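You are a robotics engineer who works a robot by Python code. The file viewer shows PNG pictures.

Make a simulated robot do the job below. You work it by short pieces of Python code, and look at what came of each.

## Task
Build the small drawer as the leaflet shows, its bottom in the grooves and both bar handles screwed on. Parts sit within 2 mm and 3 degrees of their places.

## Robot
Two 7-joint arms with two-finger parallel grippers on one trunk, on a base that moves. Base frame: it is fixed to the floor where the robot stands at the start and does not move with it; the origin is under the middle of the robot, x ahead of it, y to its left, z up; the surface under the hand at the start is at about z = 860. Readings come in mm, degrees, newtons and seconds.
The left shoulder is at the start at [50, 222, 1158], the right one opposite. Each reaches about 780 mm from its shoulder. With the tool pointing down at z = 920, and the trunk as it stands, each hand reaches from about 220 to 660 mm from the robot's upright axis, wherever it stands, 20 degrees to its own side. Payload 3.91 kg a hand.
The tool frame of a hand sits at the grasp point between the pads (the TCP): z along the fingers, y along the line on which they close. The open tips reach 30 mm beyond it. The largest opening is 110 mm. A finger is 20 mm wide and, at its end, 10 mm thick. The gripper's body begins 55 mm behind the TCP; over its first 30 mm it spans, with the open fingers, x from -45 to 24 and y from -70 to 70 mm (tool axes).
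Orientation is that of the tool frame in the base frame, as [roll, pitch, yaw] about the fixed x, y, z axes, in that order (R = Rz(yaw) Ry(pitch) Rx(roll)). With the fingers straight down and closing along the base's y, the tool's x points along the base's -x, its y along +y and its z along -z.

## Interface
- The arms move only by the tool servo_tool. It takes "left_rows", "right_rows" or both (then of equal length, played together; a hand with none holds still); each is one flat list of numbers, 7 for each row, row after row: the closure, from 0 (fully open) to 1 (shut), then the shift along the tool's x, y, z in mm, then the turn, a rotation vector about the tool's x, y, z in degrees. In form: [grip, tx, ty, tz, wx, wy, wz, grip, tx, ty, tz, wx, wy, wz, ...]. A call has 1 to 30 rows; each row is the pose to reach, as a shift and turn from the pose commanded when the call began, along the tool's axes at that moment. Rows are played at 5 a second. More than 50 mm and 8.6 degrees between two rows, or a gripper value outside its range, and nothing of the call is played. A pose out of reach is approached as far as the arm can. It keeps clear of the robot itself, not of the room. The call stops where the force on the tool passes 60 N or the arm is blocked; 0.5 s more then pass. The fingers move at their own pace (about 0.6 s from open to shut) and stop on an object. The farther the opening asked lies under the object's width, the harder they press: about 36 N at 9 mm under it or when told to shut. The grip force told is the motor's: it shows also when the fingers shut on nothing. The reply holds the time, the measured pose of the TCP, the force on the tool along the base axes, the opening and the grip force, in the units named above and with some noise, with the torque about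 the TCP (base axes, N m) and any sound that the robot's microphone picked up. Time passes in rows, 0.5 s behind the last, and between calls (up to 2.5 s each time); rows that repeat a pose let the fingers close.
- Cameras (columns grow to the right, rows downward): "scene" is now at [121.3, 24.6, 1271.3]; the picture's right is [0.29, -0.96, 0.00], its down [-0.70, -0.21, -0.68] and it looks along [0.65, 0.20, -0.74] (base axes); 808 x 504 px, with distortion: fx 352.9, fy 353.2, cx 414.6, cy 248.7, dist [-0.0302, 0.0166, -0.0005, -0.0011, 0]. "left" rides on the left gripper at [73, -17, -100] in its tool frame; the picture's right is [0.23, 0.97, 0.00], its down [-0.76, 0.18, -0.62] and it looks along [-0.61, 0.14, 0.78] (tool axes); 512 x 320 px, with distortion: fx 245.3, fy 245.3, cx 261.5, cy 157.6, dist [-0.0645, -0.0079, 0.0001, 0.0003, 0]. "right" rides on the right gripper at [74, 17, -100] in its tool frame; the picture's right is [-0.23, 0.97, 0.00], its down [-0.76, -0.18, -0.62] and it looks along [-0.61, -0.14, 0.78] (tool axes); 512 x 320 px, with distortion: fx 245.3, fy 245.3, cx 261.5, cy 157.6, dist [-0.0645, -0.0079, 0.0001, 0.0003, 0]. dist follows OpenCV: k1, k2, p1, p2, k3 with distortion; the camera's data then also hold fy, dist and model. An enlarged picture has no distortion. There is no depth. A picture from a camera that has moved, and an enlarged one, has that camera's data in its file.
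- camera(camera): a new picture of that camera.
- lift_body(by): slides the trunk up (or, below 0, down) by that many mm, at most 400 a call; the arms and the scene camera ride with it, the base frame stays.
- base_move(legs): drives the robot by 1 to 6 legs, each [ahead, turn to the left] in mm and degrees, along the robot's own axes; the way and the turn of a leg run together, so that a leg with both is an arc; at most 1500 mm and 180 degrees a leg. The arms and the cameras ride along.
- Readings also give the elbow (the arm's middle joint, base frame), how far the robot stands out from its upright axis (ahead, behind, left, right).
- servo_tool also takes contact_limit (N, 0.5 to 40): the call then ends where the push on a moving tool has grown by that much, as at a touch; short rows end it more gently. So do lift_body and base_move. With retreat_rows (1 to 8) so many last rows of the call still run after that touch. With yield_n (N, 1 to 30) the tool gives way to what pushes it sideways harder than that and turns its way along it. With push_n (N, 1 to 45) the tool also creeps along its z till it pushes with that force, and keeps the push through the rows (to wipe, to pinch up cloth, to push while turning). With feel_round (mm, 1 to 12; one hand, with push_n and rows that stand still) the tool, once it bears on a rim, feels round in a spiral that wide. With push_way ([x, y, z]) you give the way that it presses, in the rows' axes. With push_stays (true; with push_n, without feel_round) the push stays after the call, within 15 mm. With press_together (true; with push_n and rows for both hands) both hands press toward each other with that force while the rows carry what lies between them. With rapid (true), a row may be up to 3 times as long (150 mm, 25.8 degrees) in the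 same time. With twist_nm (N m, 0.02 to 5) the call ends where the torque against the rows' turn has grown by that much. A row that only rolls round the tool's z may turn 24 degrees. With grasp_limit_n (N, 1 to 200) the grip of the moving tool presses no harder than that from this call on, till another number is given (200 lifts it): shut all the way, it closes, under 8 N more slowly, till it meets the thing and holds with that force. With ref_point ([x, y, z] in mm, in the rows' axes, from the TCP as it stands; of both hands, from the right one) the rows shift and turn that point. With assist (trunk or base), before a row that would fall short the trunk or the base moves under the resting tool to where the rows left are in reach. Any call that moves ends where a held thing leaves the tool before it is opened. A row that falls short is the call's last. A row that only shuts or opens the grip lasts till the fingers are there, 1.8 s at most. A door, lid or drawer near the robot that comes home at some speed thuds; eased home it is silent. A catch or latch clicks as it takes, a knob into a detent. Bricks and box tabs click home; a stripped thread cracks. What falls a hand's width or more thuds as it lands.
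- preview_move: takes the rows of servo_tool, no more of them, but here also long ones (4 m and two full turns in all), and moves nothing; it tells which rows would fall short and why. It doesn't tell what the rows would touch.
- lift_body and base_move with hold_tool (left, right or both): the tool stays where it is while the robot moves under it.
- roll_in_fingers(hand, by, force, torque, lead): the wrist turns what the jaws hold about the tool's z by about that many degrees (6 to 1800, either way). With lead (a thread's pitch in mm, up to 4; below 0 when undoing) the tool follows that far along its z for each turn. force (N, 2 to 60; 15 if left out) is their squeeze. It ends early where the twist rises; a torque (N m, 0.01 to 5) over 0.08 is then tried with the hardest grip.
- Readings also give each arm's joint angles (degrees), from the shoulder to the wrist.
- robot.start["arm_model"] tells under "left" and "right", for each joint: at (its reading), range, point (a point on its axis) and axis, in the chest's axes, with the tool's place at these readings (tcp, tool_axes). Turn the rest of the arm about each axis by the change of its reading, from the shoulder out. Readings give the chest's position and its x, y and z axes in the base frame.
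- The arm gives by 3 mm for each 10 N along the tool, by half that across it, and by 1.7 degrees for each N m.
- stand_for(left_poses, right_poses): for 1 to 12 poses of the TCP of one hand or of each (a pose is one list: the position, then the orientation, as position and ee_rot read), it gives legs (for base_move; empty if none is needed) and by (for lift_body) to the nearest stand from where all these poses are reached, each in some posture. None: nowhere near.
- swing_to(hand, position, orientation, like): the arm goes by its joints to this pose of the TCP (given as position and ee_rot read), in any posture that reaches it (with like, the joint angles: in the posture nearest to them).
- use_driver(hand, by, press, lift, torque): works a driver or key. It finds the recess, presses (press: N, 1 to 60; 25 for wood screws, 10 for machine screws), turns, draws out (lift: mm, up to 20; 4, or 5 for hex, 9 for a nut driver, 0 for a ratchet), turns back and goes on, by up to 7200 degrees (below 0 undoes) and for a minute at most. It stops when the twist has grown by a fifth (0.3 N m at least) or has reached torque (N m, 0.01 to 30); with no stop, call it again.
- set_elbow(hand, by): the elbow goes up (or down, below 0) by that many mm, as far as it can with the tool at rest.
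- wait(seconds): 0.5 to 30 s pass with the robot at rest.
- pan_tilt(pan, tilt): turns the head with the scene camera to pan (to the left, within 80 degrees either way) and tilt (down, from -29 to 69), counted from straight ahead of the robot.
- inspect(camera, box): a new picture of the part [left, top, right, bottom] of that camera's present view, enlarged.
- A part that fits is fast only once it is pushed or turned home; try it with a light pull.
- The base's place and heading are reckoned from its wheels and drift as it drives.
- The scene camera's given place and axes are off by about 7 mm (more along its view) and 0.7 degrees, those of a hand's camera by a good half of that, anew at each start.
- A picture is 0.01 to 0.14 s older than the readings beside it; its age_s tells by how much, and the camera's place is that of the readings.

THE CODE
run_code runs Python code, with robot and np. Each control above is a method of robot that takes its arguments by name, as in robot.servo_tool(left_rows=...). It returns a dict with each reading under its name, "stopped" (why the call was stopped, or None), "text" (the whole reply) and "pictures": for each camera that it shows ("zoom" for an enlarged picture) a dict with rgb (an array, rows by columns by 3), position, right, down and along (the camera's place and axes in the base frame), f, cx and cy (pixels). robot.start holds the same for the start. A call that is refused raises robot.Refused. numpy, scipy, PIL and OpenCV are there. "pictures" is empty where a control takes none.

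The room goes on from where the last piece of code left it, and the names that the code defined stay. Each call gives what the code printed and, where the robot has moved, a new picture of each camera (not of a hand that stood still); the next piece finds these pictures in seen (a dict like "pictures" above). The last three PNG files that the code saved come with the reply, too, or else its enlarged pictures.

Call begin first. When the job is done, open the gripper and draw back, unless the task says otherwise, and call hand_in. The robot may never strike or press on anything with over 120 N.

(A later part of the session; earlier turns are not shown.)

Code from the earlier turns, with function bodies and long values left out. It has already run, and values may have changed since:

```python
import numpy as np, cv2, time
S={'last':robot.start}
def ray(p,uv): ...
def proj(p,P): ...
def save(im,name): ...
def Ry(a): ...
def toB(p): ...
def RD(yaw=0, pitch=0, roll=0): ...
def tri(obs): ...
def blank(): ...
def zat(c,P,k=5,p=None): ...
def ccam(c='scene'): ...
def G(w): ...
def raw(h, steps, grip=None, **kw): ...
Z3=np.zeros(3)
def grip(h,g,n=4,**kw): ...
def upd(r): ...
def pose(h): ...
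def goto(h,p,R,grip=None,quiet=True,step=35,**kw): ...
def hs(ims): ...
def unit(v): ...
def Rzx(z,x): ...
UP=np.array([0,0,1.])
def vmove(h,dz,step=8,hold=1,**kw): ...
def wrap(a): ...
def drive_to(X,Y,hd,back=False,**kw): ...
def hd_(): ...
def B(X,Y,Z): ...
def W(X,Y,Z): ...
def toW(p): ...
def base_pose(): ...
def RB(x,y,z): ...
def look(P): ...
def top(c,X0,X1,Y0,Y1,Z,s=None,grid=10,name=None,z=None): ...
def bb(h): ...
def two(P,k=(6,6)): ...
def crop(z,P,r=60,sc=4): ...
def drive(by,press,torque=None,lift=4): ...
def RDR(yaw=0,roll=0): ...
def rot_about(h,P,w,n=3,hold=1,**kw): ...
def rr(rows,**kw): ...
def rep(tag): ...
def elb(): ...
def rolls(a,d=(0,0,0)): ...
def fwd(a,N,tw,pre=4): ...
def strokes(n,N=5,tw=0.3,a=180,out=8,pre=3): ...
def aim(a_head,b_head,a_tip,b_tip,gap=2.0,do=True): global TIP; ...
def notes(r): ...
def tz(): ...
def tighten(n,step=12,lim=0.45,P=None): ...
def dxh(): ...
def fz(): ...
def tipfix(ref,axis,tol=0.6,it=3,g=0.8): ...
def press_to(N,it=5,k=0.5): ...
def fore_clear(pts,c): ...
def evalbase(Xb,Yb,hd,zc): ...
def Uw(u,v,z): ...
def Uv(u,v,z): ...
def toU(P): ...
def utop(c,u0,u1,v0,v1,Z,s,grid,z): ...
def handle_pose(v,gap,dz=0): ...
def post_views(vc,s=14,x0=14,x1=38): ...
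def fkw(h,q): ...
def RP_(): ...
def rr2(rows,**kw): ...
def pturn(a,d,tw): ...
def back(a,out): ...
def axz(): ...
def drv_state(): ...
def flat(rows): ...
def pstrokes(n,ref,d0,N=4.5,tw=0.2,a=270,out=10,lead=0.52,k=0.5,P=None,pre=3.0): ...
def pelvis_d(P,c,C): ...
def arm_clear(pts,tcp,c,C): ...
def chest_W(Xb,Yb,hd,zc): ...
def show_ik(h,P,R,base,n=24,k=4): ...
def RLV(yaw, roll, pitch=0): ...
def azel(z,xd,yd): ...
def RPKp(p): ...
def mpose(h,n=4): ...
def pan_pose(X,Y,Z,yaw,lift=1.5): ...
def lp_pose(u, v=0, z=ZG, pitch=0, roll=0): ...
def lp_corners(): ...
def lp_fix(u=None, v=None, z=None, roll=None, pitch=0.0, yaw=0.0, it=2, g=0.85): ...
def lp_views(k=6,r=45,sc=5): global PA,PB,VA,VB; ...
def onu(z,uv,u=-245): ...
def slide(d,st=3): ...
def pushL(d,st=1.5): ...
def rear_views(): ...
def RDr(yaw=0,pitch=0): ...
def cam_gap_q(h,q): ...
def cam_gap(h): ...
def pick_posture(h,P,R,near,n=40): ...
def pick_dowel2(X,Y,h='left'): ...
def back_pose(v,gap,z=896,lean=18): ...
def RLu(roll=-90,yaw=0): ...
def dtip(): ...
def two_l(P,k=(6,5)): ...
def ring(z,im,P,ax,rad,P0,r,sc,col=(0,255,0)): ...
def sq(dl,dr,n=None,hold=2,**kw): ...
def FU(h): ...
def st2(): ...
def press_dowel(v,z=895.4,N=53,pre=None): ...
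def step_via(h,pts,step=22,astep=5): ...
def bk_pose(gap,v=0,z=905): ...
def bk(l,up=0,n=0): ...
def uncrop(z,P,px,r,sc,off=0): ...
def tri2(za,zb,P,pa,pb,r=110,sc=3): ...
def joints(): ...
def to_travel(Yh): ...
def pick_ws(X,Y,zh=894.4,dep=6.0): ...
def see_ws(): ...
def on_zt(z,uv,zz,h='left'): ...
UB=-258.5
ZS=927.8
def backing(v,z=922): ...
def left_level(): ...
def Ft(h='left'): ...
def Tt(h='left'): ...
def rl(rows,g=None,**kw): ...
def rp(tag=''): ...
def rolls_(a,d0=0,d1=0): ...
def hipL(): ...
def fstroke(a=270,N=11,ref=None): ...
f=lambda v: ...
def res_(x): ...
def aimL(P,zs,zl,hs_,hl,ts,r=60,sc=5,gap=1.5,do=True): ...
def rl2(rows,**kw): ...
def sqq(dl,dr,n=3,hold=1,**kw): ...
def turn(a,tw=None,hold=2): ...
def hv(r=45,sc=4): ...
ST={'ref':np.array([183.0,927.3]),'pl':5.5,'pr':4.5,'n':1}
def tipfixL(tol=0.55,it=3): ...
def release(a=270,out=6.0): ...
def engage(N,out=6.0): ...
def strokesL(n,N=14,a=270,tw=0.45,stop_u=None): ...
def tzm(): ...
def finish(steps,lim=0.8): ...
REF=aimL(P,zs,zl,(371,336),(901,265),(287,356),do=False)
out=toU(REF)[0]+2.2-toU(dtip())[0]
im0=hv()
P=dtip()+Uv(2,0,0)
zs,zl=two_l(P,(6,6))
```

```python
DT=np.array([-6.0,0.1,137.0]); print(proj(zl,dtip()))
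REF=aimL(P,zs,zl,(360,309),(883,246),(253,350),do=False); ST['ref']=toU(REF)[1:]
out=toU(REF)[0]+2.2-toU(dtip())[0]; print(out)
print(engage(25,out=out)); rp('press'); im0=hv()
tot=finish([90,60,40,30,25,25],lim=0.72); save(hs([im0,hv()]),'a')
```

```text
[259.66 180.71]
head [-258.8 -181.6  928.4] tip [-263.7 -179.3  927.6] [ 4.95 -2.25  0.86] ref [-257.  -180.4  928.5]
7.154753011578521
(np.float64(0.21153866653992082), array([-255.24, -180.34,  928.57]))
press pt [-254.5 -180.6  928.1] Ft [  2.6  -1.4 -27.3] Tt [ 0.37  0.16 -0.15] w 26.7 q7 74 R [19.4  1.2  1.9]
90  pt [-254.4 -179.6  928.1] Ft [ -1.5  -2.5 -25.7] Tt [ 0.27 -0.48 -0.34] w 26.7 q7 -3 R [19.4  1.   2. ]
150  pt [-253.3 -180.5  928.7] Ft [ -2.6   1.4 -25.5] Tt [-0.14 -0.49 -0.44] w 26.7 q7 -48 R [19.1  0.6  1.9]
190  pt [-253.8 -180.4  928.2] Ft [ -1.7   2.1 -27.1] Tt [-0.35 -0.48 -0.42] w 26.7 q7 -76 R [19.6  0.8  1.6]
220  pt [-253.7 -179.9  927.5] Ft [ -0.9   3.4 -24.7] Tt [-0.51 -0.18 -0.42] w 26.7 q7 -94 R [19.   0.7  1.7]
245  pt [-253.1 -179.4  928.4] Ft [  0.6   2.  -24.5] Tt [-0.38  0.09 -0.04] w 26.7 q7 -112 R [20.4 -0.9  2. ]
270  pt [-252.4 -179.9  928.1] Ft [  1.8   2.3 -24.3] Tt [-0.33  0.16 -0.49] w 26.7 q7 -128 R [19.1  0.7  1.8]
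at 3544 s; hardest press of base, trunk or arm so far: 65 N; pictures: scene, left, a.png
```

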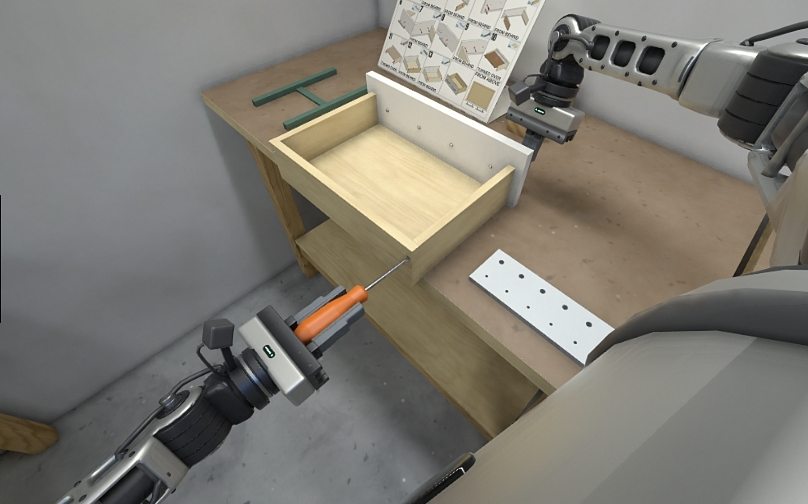

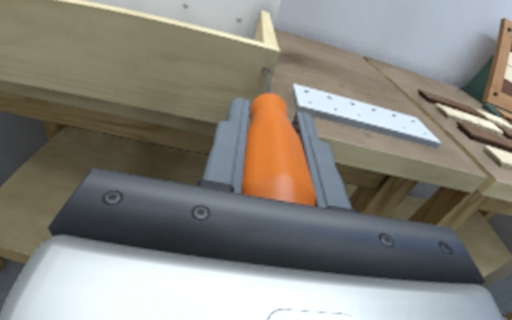

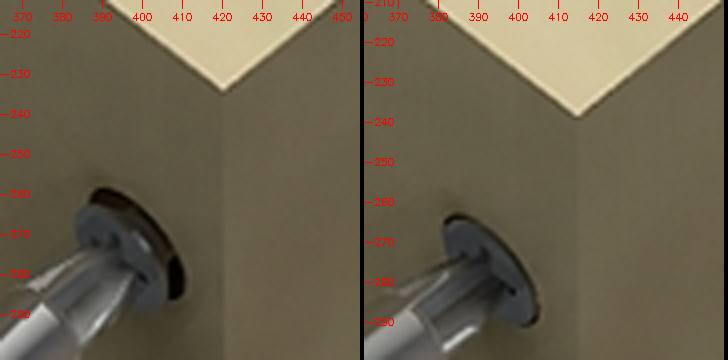

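```python
ST['pl']=24*0.41; ST['pr']=18*0.42
release(); rp()
P=dtip()+Uv(2,0,0); zs,zl=two_l(P,(6,6))
save(hs([crop(zs,P,r=60,sc=5),crop(zl,P,r=60,sc=5)]),'a'); print(proj(zs,dtip()),proj(zl,dtip()))
```

```text
refused row 3 steps farther than a row can; nothing moved
Traceback (most recent call last):
  File "code370", line 2, in <module>
    release(); rp()
    ~~~~~~~^^
  File "code353", line 9, in release
    rl2([((0,0,-out*0.7),Z3),((0,0,-out),Z3)]+rolls_(-a,-out,-out)+[((0,0,-out),(0,0,-a))])
    ~~~^^^^^^^^^^^^^^^^^^^^^^^^^^^^^^^^^^^^^^^^^^^^^^^^^^^^^^^^^^^^^^^^^^^^^^^^^^^^^^^^^^^^
  File "code352", line 2, in rl2
    try: return rl(rows,ref_point=[float(DT[0]),float(DT[1]),0.0],**kw)
                ~~^^^^^^^^^^^^^^^^^^^^^^^^^^^^^^^^^^^^^^^^^^^^^^^^^^^^^
  File "code327", line 7, in rl
    r=upd(robot.servo_tool(left_rows=f,**kw)); notes(r); return r
          ~~~~~~~~~~~~~~~~^^^^^^^^^^^^^^^^^^
Refused: row 3 steps farther than a row can; nothing moved
at 3545 s; hardest press of base, trunk or arm so far: 65 N; pictures: scene, left
```

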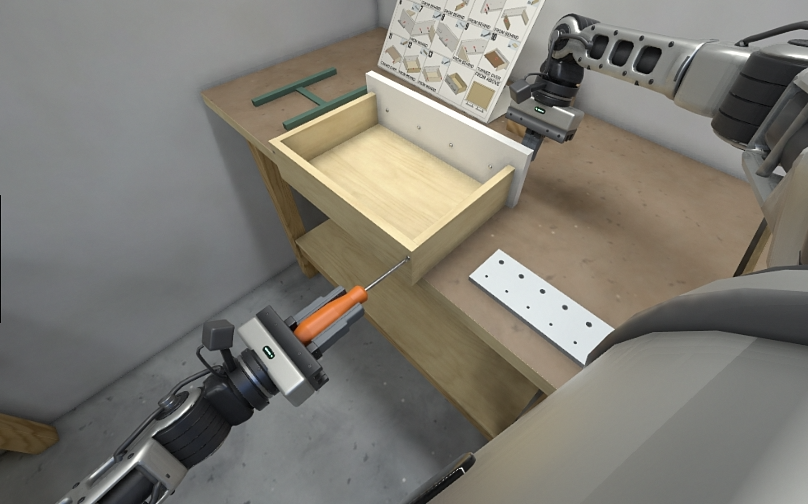

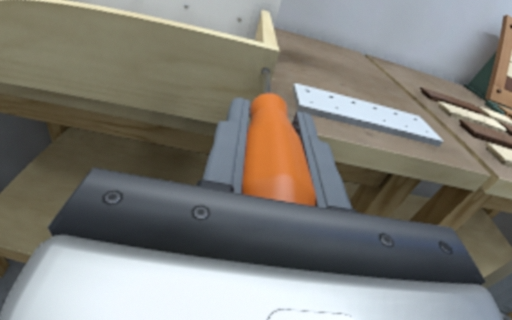

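```python
rp()
rl([((0,0,-4),Z3),((0,0,-6),Z3)])
rl2([(Z3,(0,0,-15*k)) for k in range(1,19)]+[(Z3,(0,0,-270))]); rp()
P=dtip()+Uv(2,0,0); zs,zl=two_l(P,(6,6))
save(hs([crop(zs,P,r=60,sc=5),crop(zl,P,r=60,sc=5)]),'a'); print(proj(zs,dtip()),proj(zl,dtip()))
```

```text
pt [-253.2 -180.2  928.5] Ft [-0.9  2.   0.1] Tt [-0.16 -0.06  0.01] w 26.7 q7 -128 R [ 3.5 -1.   4.7]
 pt [-259.5 -180.3  928.6] Ft [ 0.5 -0.7  0.1] Tt [-0.01 -0.    0.  ] w 26.7 q7 72 R [ 3.6 -0.8  3.3]
[401.84 257.97] [259.57 168.62]
at 3550 s; hardest press of base, trunk or arm so far: 65 N; pictures: scene, left, a.png
```

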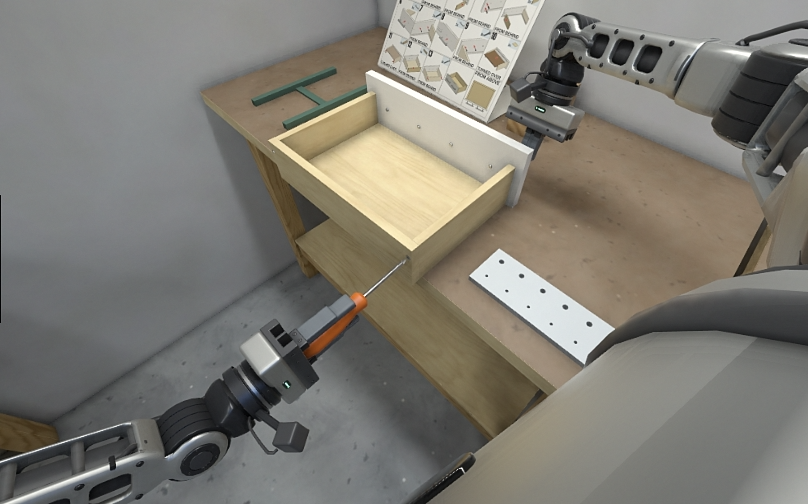

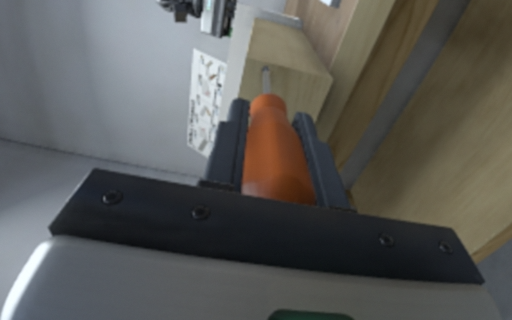

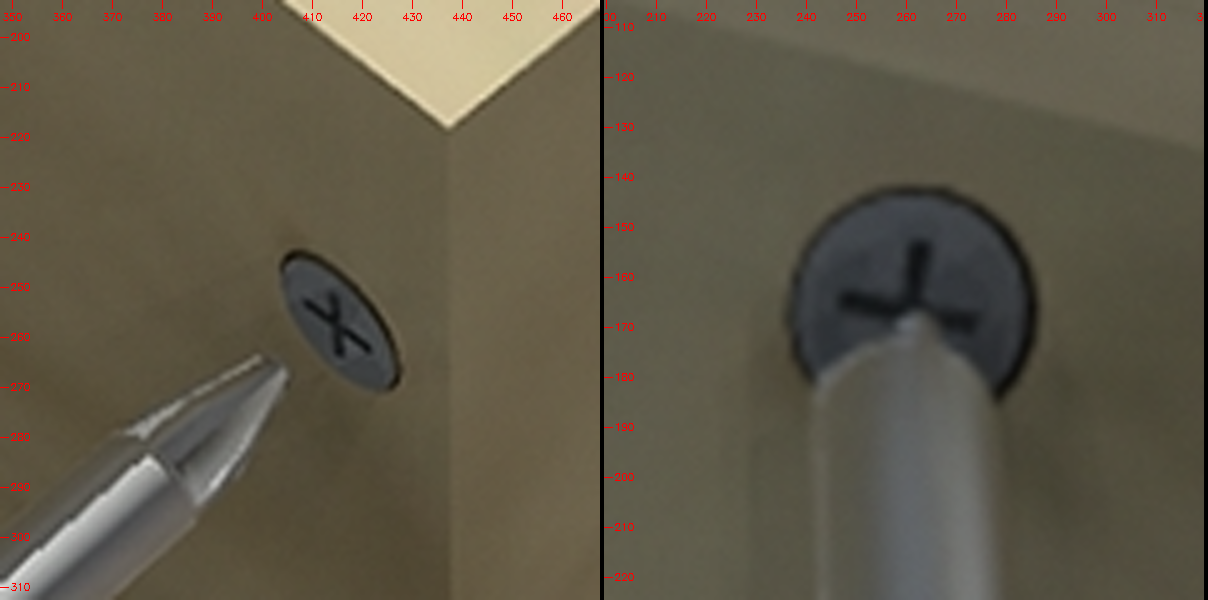

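```python
DT=np.array([-6.7,0.1,137.0]); print(proj(zl,dtip()))
REF=aimL(P,zs,zl,(337,325),(910,311),(276,362),do=False); ST['ref']=toU(REF)[1:]
out=toU(REF)[0]+2.2-toU(dtip())[0]; print(out)
print(engage(28,out=out)); rp('press'); im0=hv()
tot=finish([20,20]+[15]*8,lim=0.75); save(hs([im0,hv()]),'a')
```

```text
[258.53 172.76]
head [-256.9 -180.9  927.9] tip [-260.8 -180.9  928.4] [ 3.92  0.02 -0.53] ref [-255.6 -179.6  928.1]
6.121669465880132
(np.float64(0.007291237650188566), array([-253.42, -180.26,  928.36]))
press pt [-253.2 -180.1  927.5] Ft [  2.7  -3.1 -28.4] Tt [ 0.48  0.12 -0.18] w 26.7 q7 73 R [24.   1.   3.6]
20  pt [-252.4 -179.8  927.9] Ft [  0.9  -4.9 -28.1] Tt [ 0.6  -0.03 -0.35] w 26.7 q7 56 R [23.6  0.2  3.8]
40  pt [-253.  -179.4  928. ] Ft [  0.2  -3.3 -27. ] Tt [ 0.47 -0.28 -0.43] w 26.7 q7 38 R [23.4 -0.9  3.5]
55  pt [-252.4 -179.3  928.9] Ft [ -1.8  -2.1 -26.8] Tt [ 0.49 -0.34 -0.42] w 26.7 q7 25 R [23.9  1.2  3.8]
70  pt [-253.1 -180.1  928.4] Ft [ -1.8  -2.3 -25.4] Tt [ 0.43 -0.36 -0.41] w 26.7 q7 12 R [24.   1.3  4.4]
85  pt [-252.6 -179.3  928.2] Ft [ -2.5  -2.  -27.6] Tt [ 0.3  -0.53 -0.4 ] w 26.7 q7 0 R [22.8  0.1  3.8]
100  pt [-252.5 -179.6  928.5] Ft [ -3.2  -1.1 -24.9] Tt [ 0.16 -0.6  -0.67] w 26.7 q7 -11 R [24.1 -0.9  3.8]
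115  pt [-252.6 -179.2  925.6] Ft [ -1.1  -0.8 -26.4] Tt [ 0.06 -0.51 -0.82] w 26.9 q7 -24 R [22.9 -0.4  4.6]
at 3561 s; hardest press of base, trunk or arm so far: 65 N; pictures: scene, right, left, a.png
```

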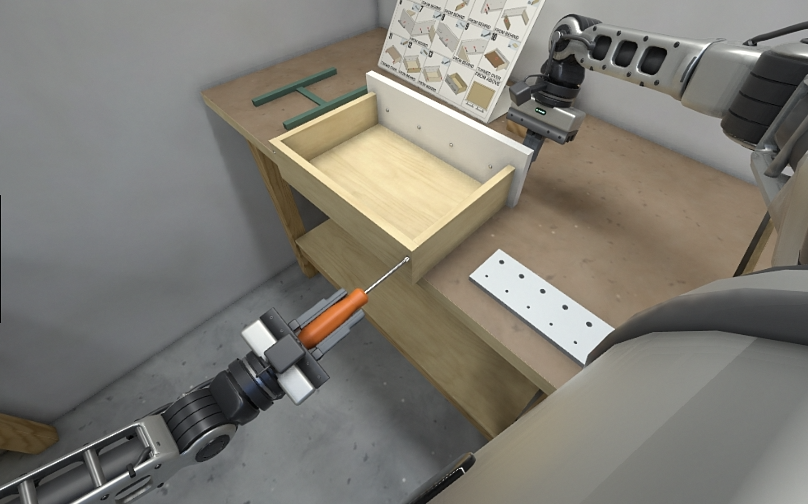

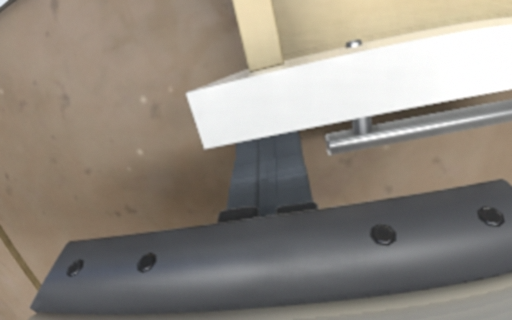

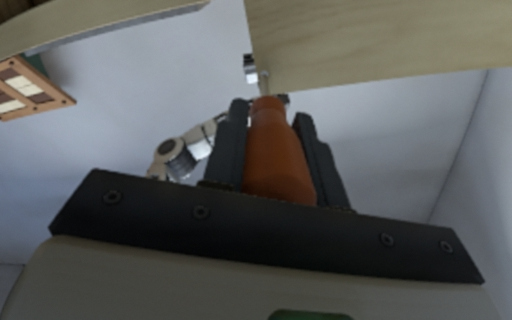

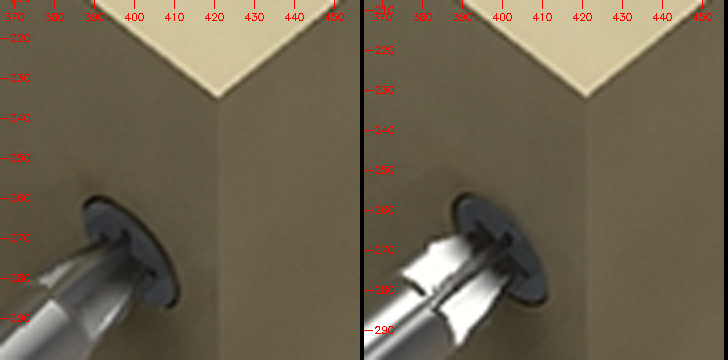

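```python
rl2([(Z3,(0,0,-3)),(Z3,(0,0,-6)),(Z3,(0,0,-6))]); rp()
sqq(Uv(-26*0.41,0,0),Uv(22*0.42,0,0.9),n=4); rp()
rl([((0,0,-d),Z3) for d in (3,7,14,22)])
R=pose('left')[1]; a=np.degrees(np.arctan2((R.T@RLu()[:,0])[1],(R.T@RLu()[:,0])[0])); print(a)
n=int(np.ceil(abs(a)/10)); rl2([(Z3,(0,0,a*min(k,n)/n)) for k in range(1,n+2)]); rp()
P=Uw(UB+2,-180,ZS); zs,zl=two_l(P,(6,6))
save(hs([crop(zs,P,r=60,sc=5),crop(zl,P,r=60,sc=5)]),'a')
P=dtip(); zl=zat('left',P,6); save(crop(zl,P,r=60,sc=4),'b'); print(proj(zl,dtip()))
```

```text
pt [-252.1 -178.6  925.8] Ft [ -0.9  -0.9 -25.1] Tt [ 0.14 -0.43  0.  ] w 26.9 q7 -21 R [21.9 -0.5  3.8]
 pt [-252.7 -178.9  924.8] Ft [ 2.5 -1.  -1.1] Tt [ 0.11  0.32 -0.02] w 26.8 q7 -21 R [ 3.8 -0.8  2.7]
70.86476017361271
 pt [-274.4 -178.8  926.7] Ft [ 0.2 -0.9  0. ] Tt [ 0.03 -0.01  0.03] w 26.8 q7 -72 R [ 4.2 -0.4  2.5]
[258.62 166.86]
at 3566 s; hardest press of base, trunk or arm so far: 65 N; pictures: scene, left, a.png, b.png
```

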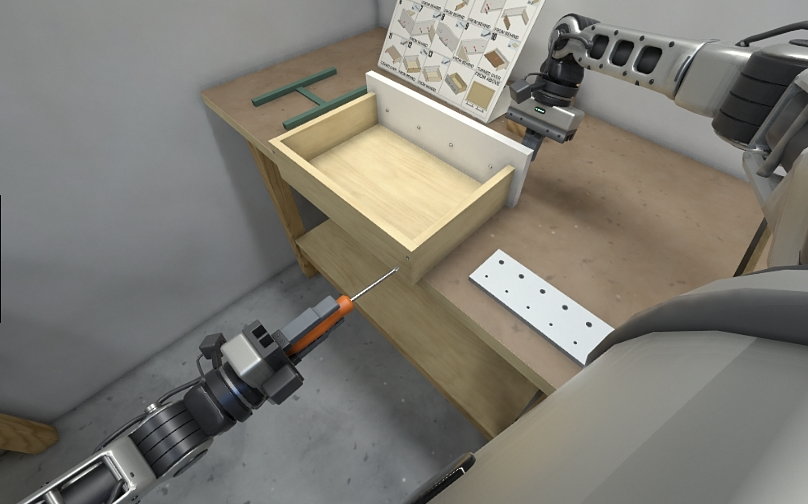

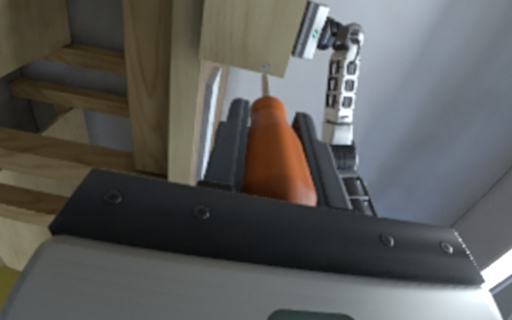

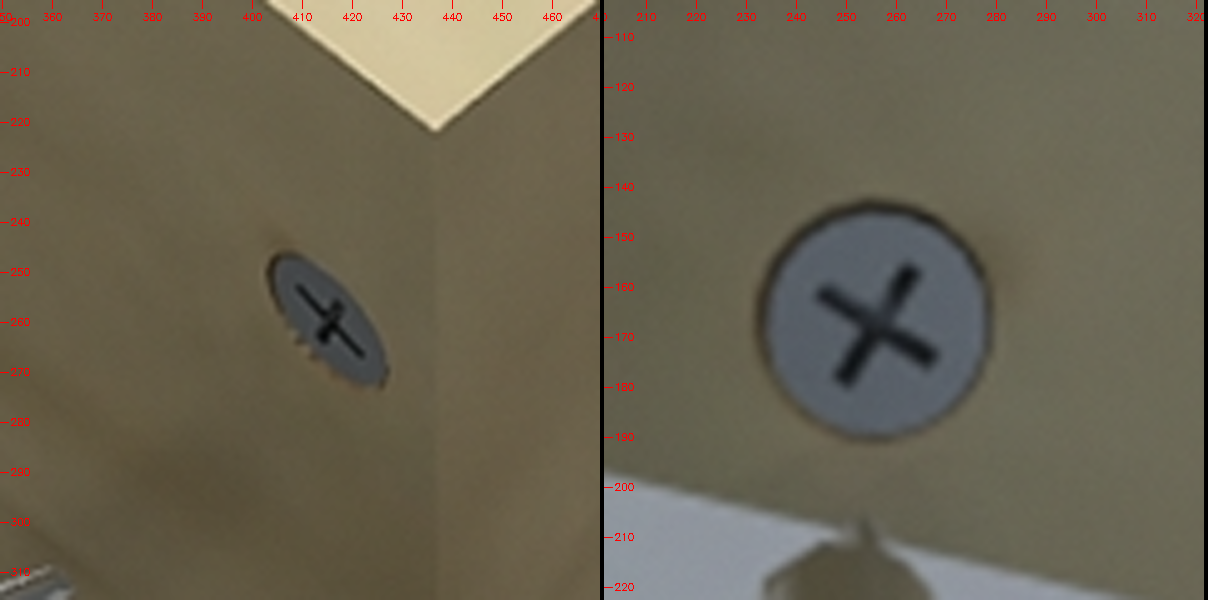

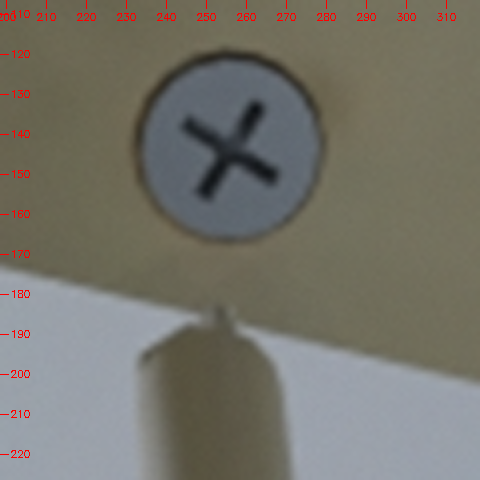

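```python
DT=np.array([-10.3,0.0,136.7])
sq(Uv(-30,0,0),Uv(14,0,0),n=5)
ok=step_via('left',[(W(50,-140,1010),RLu())],step=30,astep=7)
p,R=pose('right')
ok=step_via('right',[(p+UP*50,R),(p+UP*110+B(10,0,0),R),(W(450,-80,1090),RD(0,-5)),(W(275,12,1040),RD(0,0))],step=30,astep=7)
grip('right',G(90),n=3)
goto('right',W(272,12,925),RD(0,0),step=15); bb('right')
r=raw('right',[(B(1.0*k,0,0),Z3) for k in range(1,30)],contact_limit=2.5); bb('right')
if r['stopped']:
    r=raw('right',[(B(2.0*k,0,0),Z3) for k in range(1,27)],contact_limit=16); bb('right')
    raw('right',[(B(-d,0,0),Z3) for d in (3,7,12,15)]); vmove('right',110,step=25)
im=top('scene',280,680,-230,250,950,s=2,grid=10); save(im,'a')
```

```text
L [-441.1 -172.1  925.4] F [-0.  -0.2 -0.3] w 26.8 | R [  52.9 -181.4  945.8] F [-0.3  0.1 -0.4]
[  50. -140. 1011.] [ 48  59 -90 117  23  24 -63] cam 117 elbow [-395. -203. 1125.] w 26.8 F [ 0.7 -0.1 -1.3]
[ 611. -171.  996.] [  69   66  -69   56  -82   94 -114] cam 114 elbow [ 534. -424. 1198.] w 0.0 F [-0.2 -0.1  0.3]
[ 624. -169. 1056.] [  77   65  -67   53  -85  103 -114] cam 110 elbow [ 534. -413. 1218.] w 0.0 F [ 0.  -0.6  0. ]
[ 448.  -80. 1088.] [ 82  54 -70  83 -92 101 -75] cam 117 elbow [ 512. -357. 1220.] w 0.0 F [-0.4 -0.4 -0.1]
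[ 273.   14. 1039.] [  81   23  -77   69 -101   96  -58] cam 117 elbow [ 408. -241. 1205.] w 0.0 F [ 0.5 -0.2  0.1]
t=3579.2 right p=[274.4  10.8 926.6] z=[-0.  0. -1.] x=[-1.  0.  0.] F=[0.1 0.8 0.4] T=[ 0.    0.01 -0.04] w=89.6 g=0.1 q=[  71   21  -81   64 -106   84  -61]
   ! stopped in row 21 (right hand): the force on the tool changed by as much as was asked; the commanded pose now lies on the row's line, as far along as the tool got
t=3583.9 right p=[290.4  11.9 926.1] z=[-0.  0. -1.] x=[-1. -0.  0.] F=[-0.9  0.1  0.4] T=[-0.03  0.    0.04] w=89.6 g=0.0 q=[  71   22  -81   63 -106   84  -63]
t=3589.5 right p=[338.8  11.3 928.4] z=[-0.  0. -1.] x=[-1. -0.  0.] F=[-5.8  1.8 -0.3] T=[-0.21 -0.09  0.04] w=89.6 g=0.0 q=[  72   26  -81   61 -105   83  -70]
at 3593 s; hardest press of base, trunk or arm so far: 65 N; pictures: scene, right, left, a.png
```

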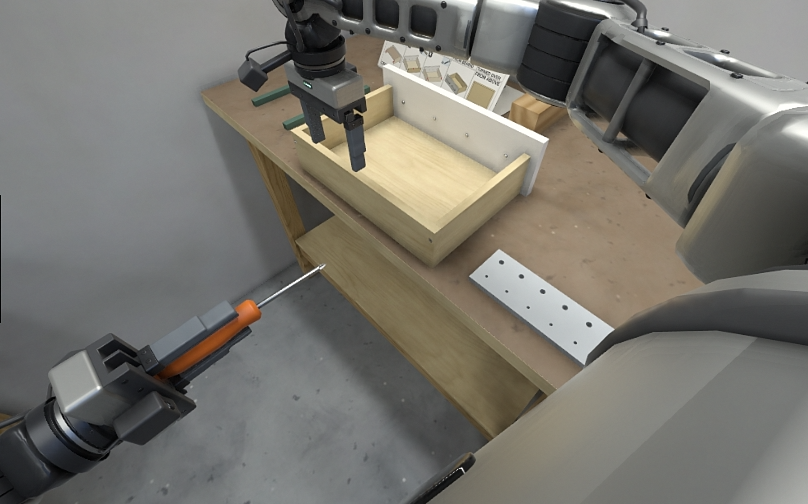

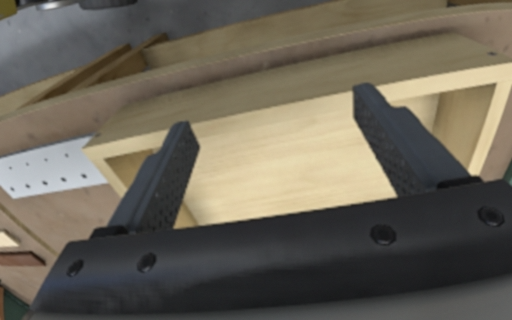

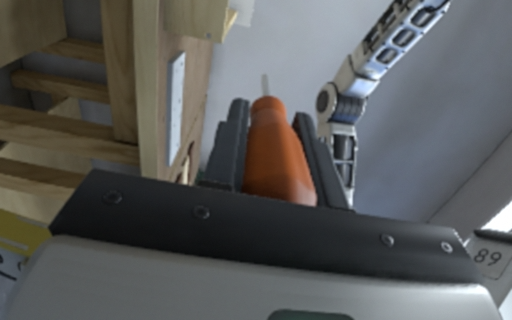

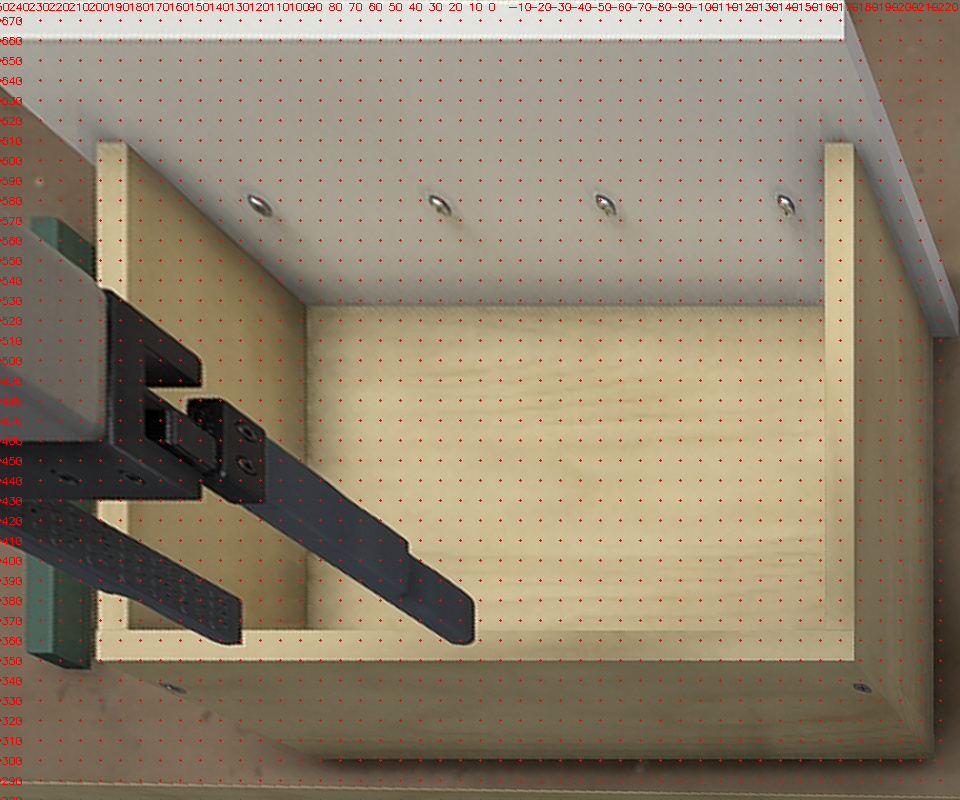

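```python
grip('right',G(40),n=2)
ok=step_via('right',[(RB(400,-230,1130),RDr(-45))],step=30,astep=7)
X,Y,h=base_pose()
ok=step_via('left',[(W(50,-130,1070),Rzx(B(0.7,0,-0.7),B(0,1,0))),(W(40,-90,1140),RD(-60,0)),(RB(400,150,1170),RDr(-90))],step=28,astep=6)
look(W(830,-30,1000))
Pg=W(850,-30,980); zA=zat('scene',Pg,3); save(zA['rgb'],'a')
for base in [(35,0,-75,1240),(35,60,-75,1240),(35,-20,-90,1240)]:
    for yaw in (150,180,-150,30,-30):
        print(base,yaw); show_ik('left',W(820,-53,1078),RD(yaw,0),base,n=12,k=2)
```

```text
[ 336. -149. 1130.] [ 88  54 -73 112 -85 105 -77] cam 117 elbow [ 516. -361. 1245.] w 40.0 F [-0.5  0.8 -1.3]
[  51. -129. 1073.] [  54   51  -58  131 -102   61   85] cam 117 elbow [-359. -171. 1132.] w 26.8 F [-0.1 -0.8 -0.2]
[  39.  -89. 1138.] [ 93  28 -77 106 -83 103 123] cam 94 elbow [-243.  -91. 1260.] w 26.8 F [-0.1 -0.4 -0.8]
[ -33.  -61. 1170.] [106  42 -87 108 -74  99 158] cam 77 elbow [-311. -123. 1309.] w 26.8 F [ 0.1 -0.1 -0.8]
(35, 0, -75, 1240) 150
   [  60   57   50   42  -25 -112  148] m 2 elbow [ 547.  -56. 1176.] hip 333
   [-43 123 -48  42   5  72 -26] m 23 elbow [ 541.  -30. 1339.] hip 438
(35, 0, -75, 1240) 180
   [  46   65   34   42    8 -114 -171] m 1 elbow [ 552.  -12. 1170.] hip 332
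   [-39 121 -44  42  -2  72   7] m 26 elbow [ 542.  -19. 1340.] hip 439
(35, 0, -75, 1240) -150
   [  73   52   63   42  -51 -107 -160] m 8 elbow [ 542.  -86. 1198.] hip 346
   [-48 125 -54  42  17  73  30] m 18 elbow [ 540.  -45. 1336.] hip 435
(35, 0, -75, 1240) 30
   [  36   72   22   42   32 -111   47] m 3 elbow [ 555.   19. 1180.] hip 342
   [ -48  125  -54   42 -163  -73   30] m 1 elbow [ 540.  -46. 1336.] hip 435
(35, 0, -75, 1240) -30
   [  63   55   53   42  -32 -111  -35] m 3 elbow [ 545.  -64. 1180.] hip 335
   [-42 122 -47  42   4  72 155] m 17 elbow [ 541.  -28. 1340.] hip 438
(35, 60, -75, 1240) 150
   [  68   54   42   34  -25 -109  155] m 6 elbow [ 543.  -20. 1193.] hip 343
   [-51 122 -29  34  -5  75 -16] m 15 elbow [ 544.   14. 1321.] hip 427
(35, 60, -75, 1240) 180
   [  64   57   33   34  -11 -110 -171] m 1 elbow [ 547.   -6. 1188.] hip 341
   [-55 125 -40  34  10  76   9] m 11 elbow [ 541.   -3. 1321.] hip 425
(35, 60, -75, 1240) -150
   [  74   51   53   34  -41 -106 -149] m 8 elbow [ 540.  -35. 1202.] hip 348
   [ -58  127  -45   34 -162  -76 -143] m 1 elbow [ 539.  -12. 1318.] hip 423
(35, 60, -75, 1240) 30
   [  75   50   56   34  -46 -105   30] m 9 elbow [ 538.  -39. 1206.] hip 350
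   [ -48  119  -21   34  -17   76 -133] m 18 elbow [ 547.   26. 1319.] hip 427
(35, 60, -75, 1240) -30
   [  72   52   49   34  -36 -107  -28] m 7 elbow [ 541.  -30. 1199.] hip 346
   [-55 126 -41  34  11  76 159] m 10 elbow [ 540.   -5. 1321.] hip 425
(35, -20, -90, 1240) 150
   [  46   73   87   40  -46 -107  134] m 7 elbow [ 548. -118. 1195.] hip 354
   [ 36 113 -89  40 143 -76 161] m 11 elbow [ 539.  -13. 1320.] hip 430
(35, -20, -90, 1240) 180
   [ -39   72   99   40   32 -110 -171] m 1 elbow [ 546.  -20. 1184.] hip 345
   [ 36 113 -89  40 -38  76  11] m 33 elbow [ 539.  -13. 1320.] hip 430
(35, -20, -90, 1240) -150
   [ -58   71  100   40   51 -106 -136] m 8 elbow [ 544.    0. 1200.] hip 353
   [ -10  112  -97   40 -163  -73 -158] m 1 elbow [ 540.  -84. 1333.] hip 440
(35, -20, -90, 1240) 30
   [ 131  109  -80   40   42 -108   42] m 6 elbow [ 545.   -9. 1192.] hip 349
   [  49  113  -87   40  -53   80 -136] m 34 elbow [ 539.    3. 1305.] hip 419
(35, -20, -90, 1240) -30
   [  51   73   87   40  -50 -106  -47] m 8 elbow [ 548. -122. 1199.] hip 357
   [ -9 112 -96  40  15  73 143] m 28 elbow [ 540.  -82. 1333.] hip 441
at 3605 s; hardest press of base, trunk or arm so far: 65 N; pictures: scene, right, left, a.png
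```

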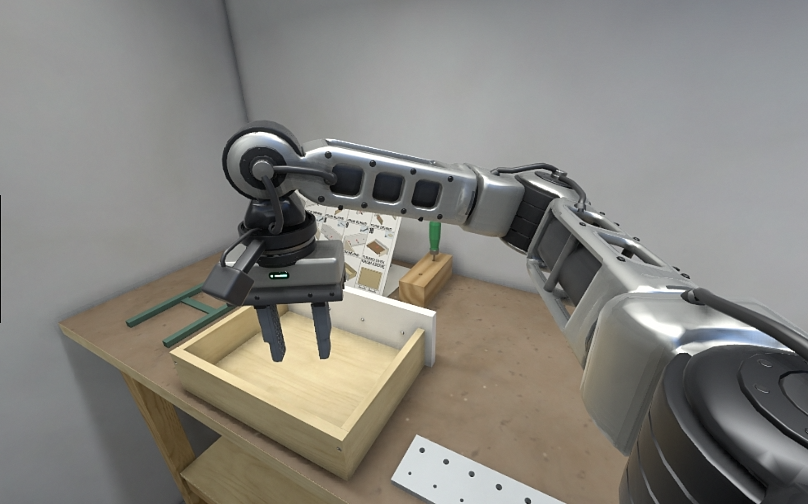

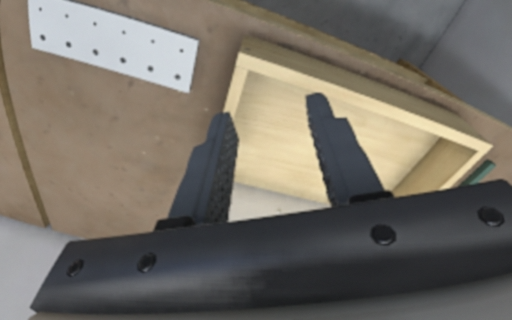

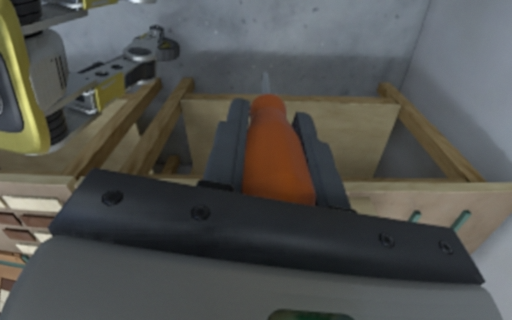

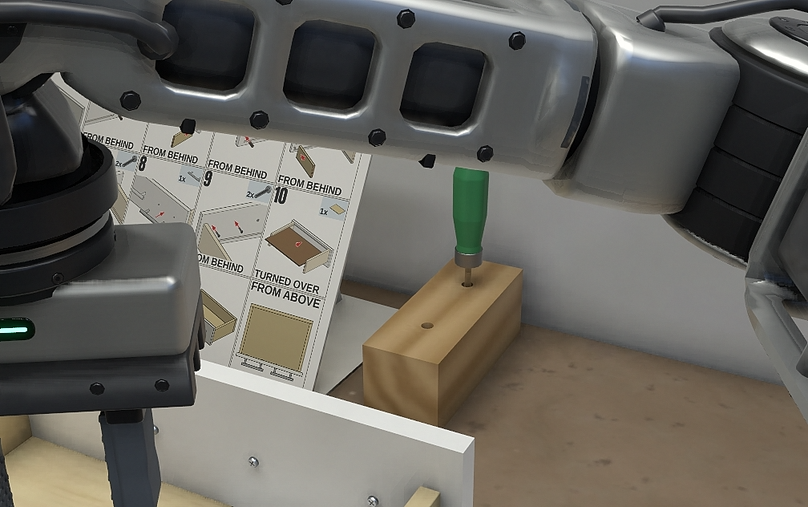

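```python
ok=step_via('left',[(RB(400,150,1175),RDr(-150))],step=28,astep=6)
drive_to(28,0,0)
look(W(830,-20,980)); zB=zat('scene',W(850,-20,990),2.5); save(zB['rgb'],'a')
pB=ccam('scene')
```

```text
[ -33.  -58. 1176.] [103  41 -82 107 -76 102  98] cam 109 elbow [-305. -121. 1302.] w 26.8 F [-0.7 -0.2 -0.8]
base [ 26.4 -10.9   2.6] [485.0, 293.0, 465.0, 521.0] 1244.1
at 3617 s; hardest press of base, trunk or arm so far: 65 N; pictures: scene, right, left, a.png
```

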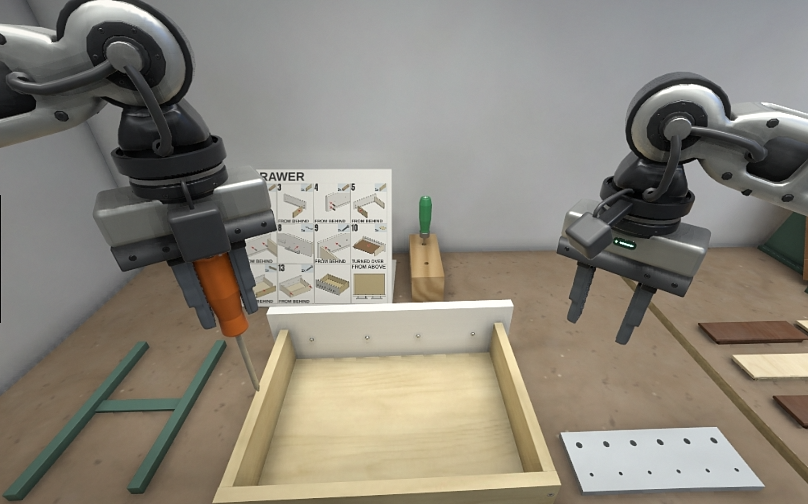

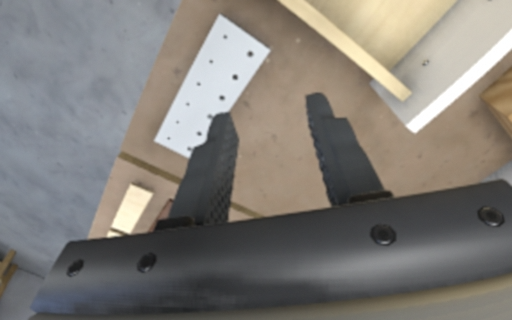

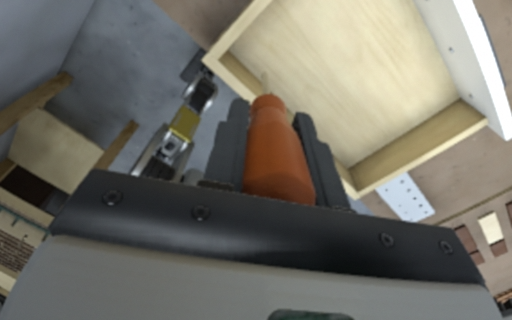

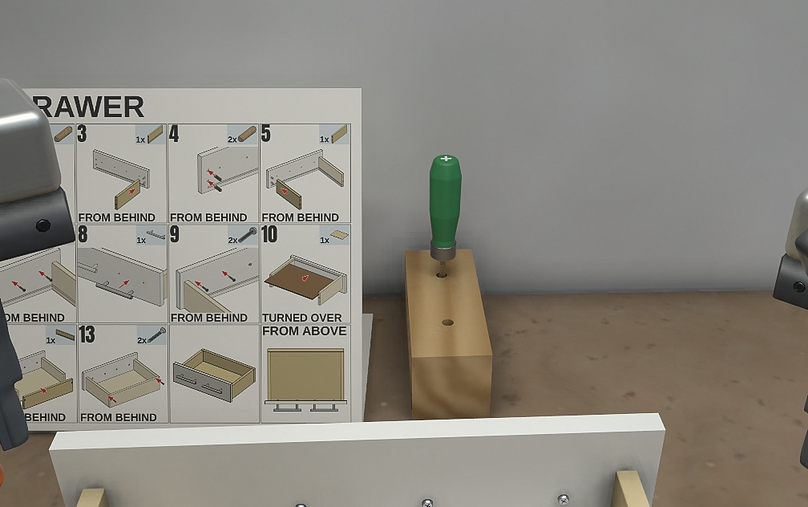

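```python
def onZ(z,uv,Z):
    v=ray(z,uv)[0]; return z['position']+v*(Z-z['position'][2])/v[2]
h1=onZ(zB,(447.5,322.5),928); h2=onZ(zB,(442,275),928); print('holes',toW(h1).round(1),toW(h2).round(1))
v=ray(zB,(446,158))[0]; t=((h2-zB['position'])@B(1,0,0))/(v@B(1,0,0)); print('green top',toW(zB['position']+t*v).round(1))
print('leaflet foot',toW(onZ(zB,(362,421),862)).round(1))
# leaflet edge points seen in both stands
print('edge pts',toW(tri([(zA,(313,390)),(zB,(362,421))])).round(0),toW(tri([(zA,(352,199)),(zB,(351,224))])).round(0))
for X in (820,850,880):
    v=ray(zB,(361,88))[0]; t=((W(X,0,0)-zB['position'])@B(1,0,0))/(v@B(1,0,0)); print(toW(zB['position']+t*v).round(0))
print('tri holes',toW(tri([(zA,(427.5,325.5)),(zB,(447.5,322.5))])).round(1))
blank()
```

```text
holes [832.5 -57.5 928. ] [917.9 -57.3 928. ]
green top [ 917.9  -59.5 1053.5]
leaflet foot [775.4  21.8 862. ]
edge pts [770.  21. 871.] [ 861.   28. 1018.]
[ 820.   13. 1154.]
[ 850.   14. 1144.]
[ 880.   15. 1134.]
tri holes [837.6 -57.9 924.3]
at 3617 s; hardest press of base, trunk or arm so far: 65 N; pictures: none, as the robot has not moved
```

```python
print('drawer corner',toW(onZ(pB,(560.5,485),950)).round(0),toW(onZ(pB,(213,501),950)).round(0))
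r=upd(robot.base_move(legs=[[18,0],[0,float(-80-hd_())]])); notes(r); print(np.round(base_pose(),1),S['st']['chest position'][2])
look(W(830,-57,950))
base=(*base_pose(),S['st']['chest position'][2])
for z in (1080,1002):
    show_ik('left',W(833,-57,z),RD(165,0),base,n=12,k=3)
bb('left'); blank()
```

```text
drawer corner [ 353. -177.  950.] [351. 201. 950.]
[ 44.6  -7.8 -78.5] 1242.8
   [  60   60   58   41  -33 -110  158] m 4 elbow [ 558.  -78. 1185.] hip 340
   [ -65   86   78   41 -101   97   10] m 1 elbow [ 565.   46. 1239.] hip 384
   [-27 115 -49  41 -12  72  -6] m 31 elbow [ 555.  -19. 1338.] hip 439
   [  50   56   71   40  -34 -102  159] m 13 elbow [ 548.  -78. 1150.] hip 313
   [-65  87  54  40 -82  82  10] m 1 elbow [ 565.   43. 1231.] hip 379
   [-25 102 -31  40 -36  68   1] m 37 elbow [ 567.    9. 1284.] hip 410
t=3624.2 left p=[ 274.  -373.  1174.9] z=[ 0.  0. -1.] x=[ 0.66 -0.75  0.  ] F=[ 0.1 -0.  -0.8] T=[-0.   -0.01 -0.02] w=26.8 g=36.0 q=[103  41 -82 107 -76 102  98]
at 3624 s; hardest press of base, trunk or arm so far: 65 N; pictures: scene, right, left
```

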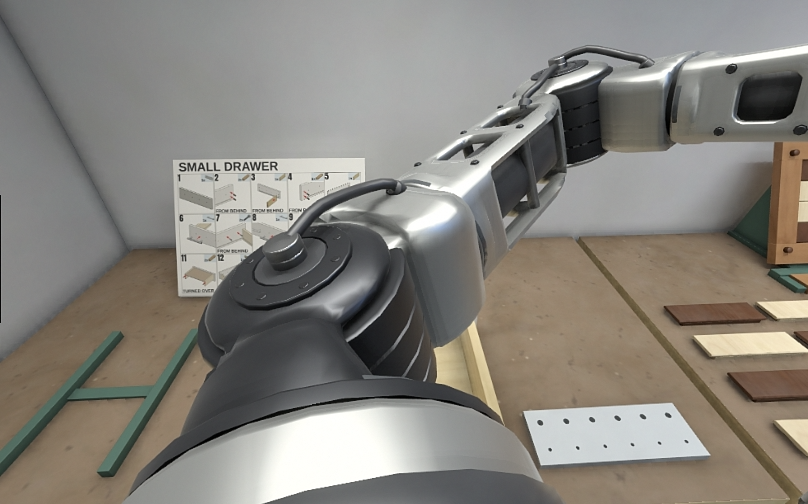

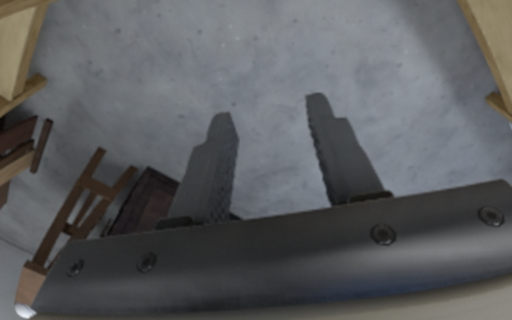

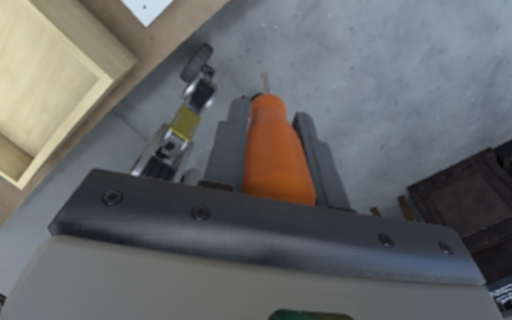

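```python
RV=RD(165,0)@Ry(3.9); print(toB(RV@unit(np.array([-13.2,0,192]))))
ok=step_via('left',[(W(480,-330,1180),RD(140,0)),(W(680,-210,1170),RD(155,0)),(W(810,-85,985)-RV@DT,RV)],step=25,astep=6)
P=W(833,-57,928); z1=zat('left',P,3)
save(hs([ccam('left')['rgb'],top('left',780,880,-100,-10,928,s=5,grid=10,z=z1)]),'a')
```

```text
[-0.  0. -1.]
[ 478. -329. 1184.] [102  70 -79 102 -81 110  73] cam 115 elbow [ 564.  -74. 1273.] w 26.8 F [ 0.8  0.3 -0.7]
[ 681. -211. 1168.] [ 98  91 -76  82 -93 112  45] cam 117 elbow [ 572.   34. 1250.] w 26.8 F [-0.7  0.3 -0.3]
[ 811.  -86. 1122.] [  92   97  -74   56 -102  101   20] cam 117 elbow [ 560.   66. 1245.] w 26.8 F [-1.1 -0.2 -0.3]
at 3631 s; hardest press of base, trunk or arm so far: 65 N; pictures: scene, left, a.png
```

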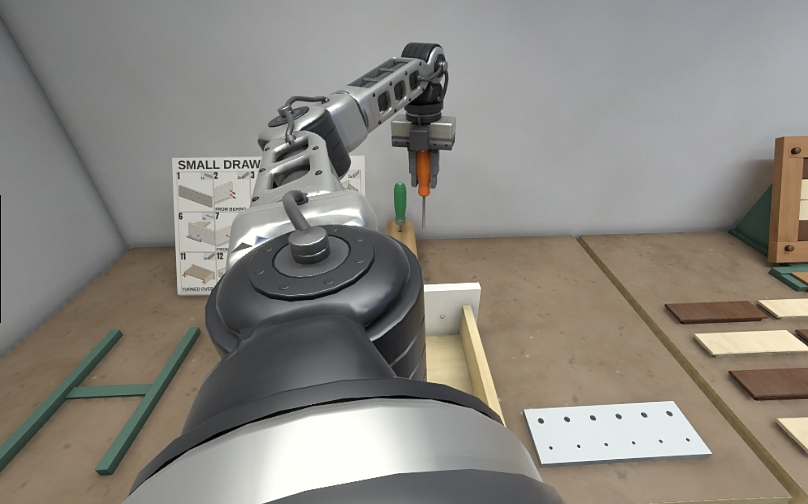

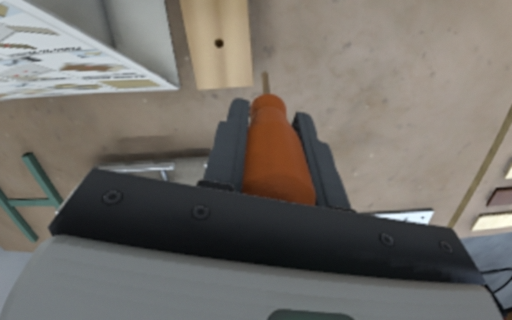

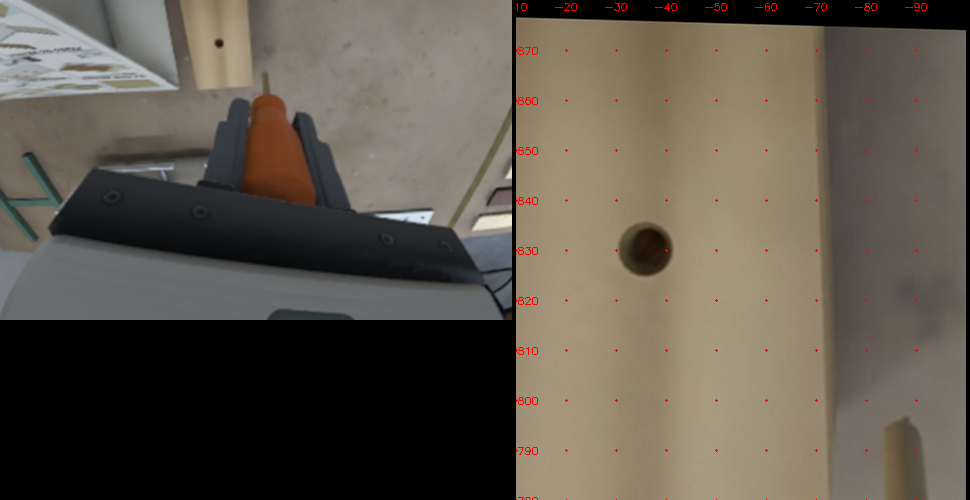

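```python
uv1=proj(z1,W(830.1,-35.9,928))
goto('left',W(818,-37,975)-RV@DT,RV,step=15)
goto('left',W(821,-36,945)-RV@DT,RV,step=10); bb('left'); print(toW(dtip()).round(1))
P=W(830,-36,928); z2=zat('left',P,5)
save(hs([top('left',805,855,-60,-10,928,s=9,grid=5,z=z2),crop(z2,P,r=90,sc=3)]),'a')
```

```text
t=3634.6 left p=[ 822.2  -35.7 1082.7] z=[ 0.07 -0.02 -1.  ] x=[ 0.96 -0.26  0.07] F=[ 0.5  0.1 -1. ] T=[ 0.    0.02 -0.03] w=26.8 g=35.9 q=[ 89 103 -82  55 -95  92  15]
[821.7 -35.5 945.6]
at 3635 s; hardest press of base, trunk or arm so far: 65 N; pictures: scene, left, a.png
```

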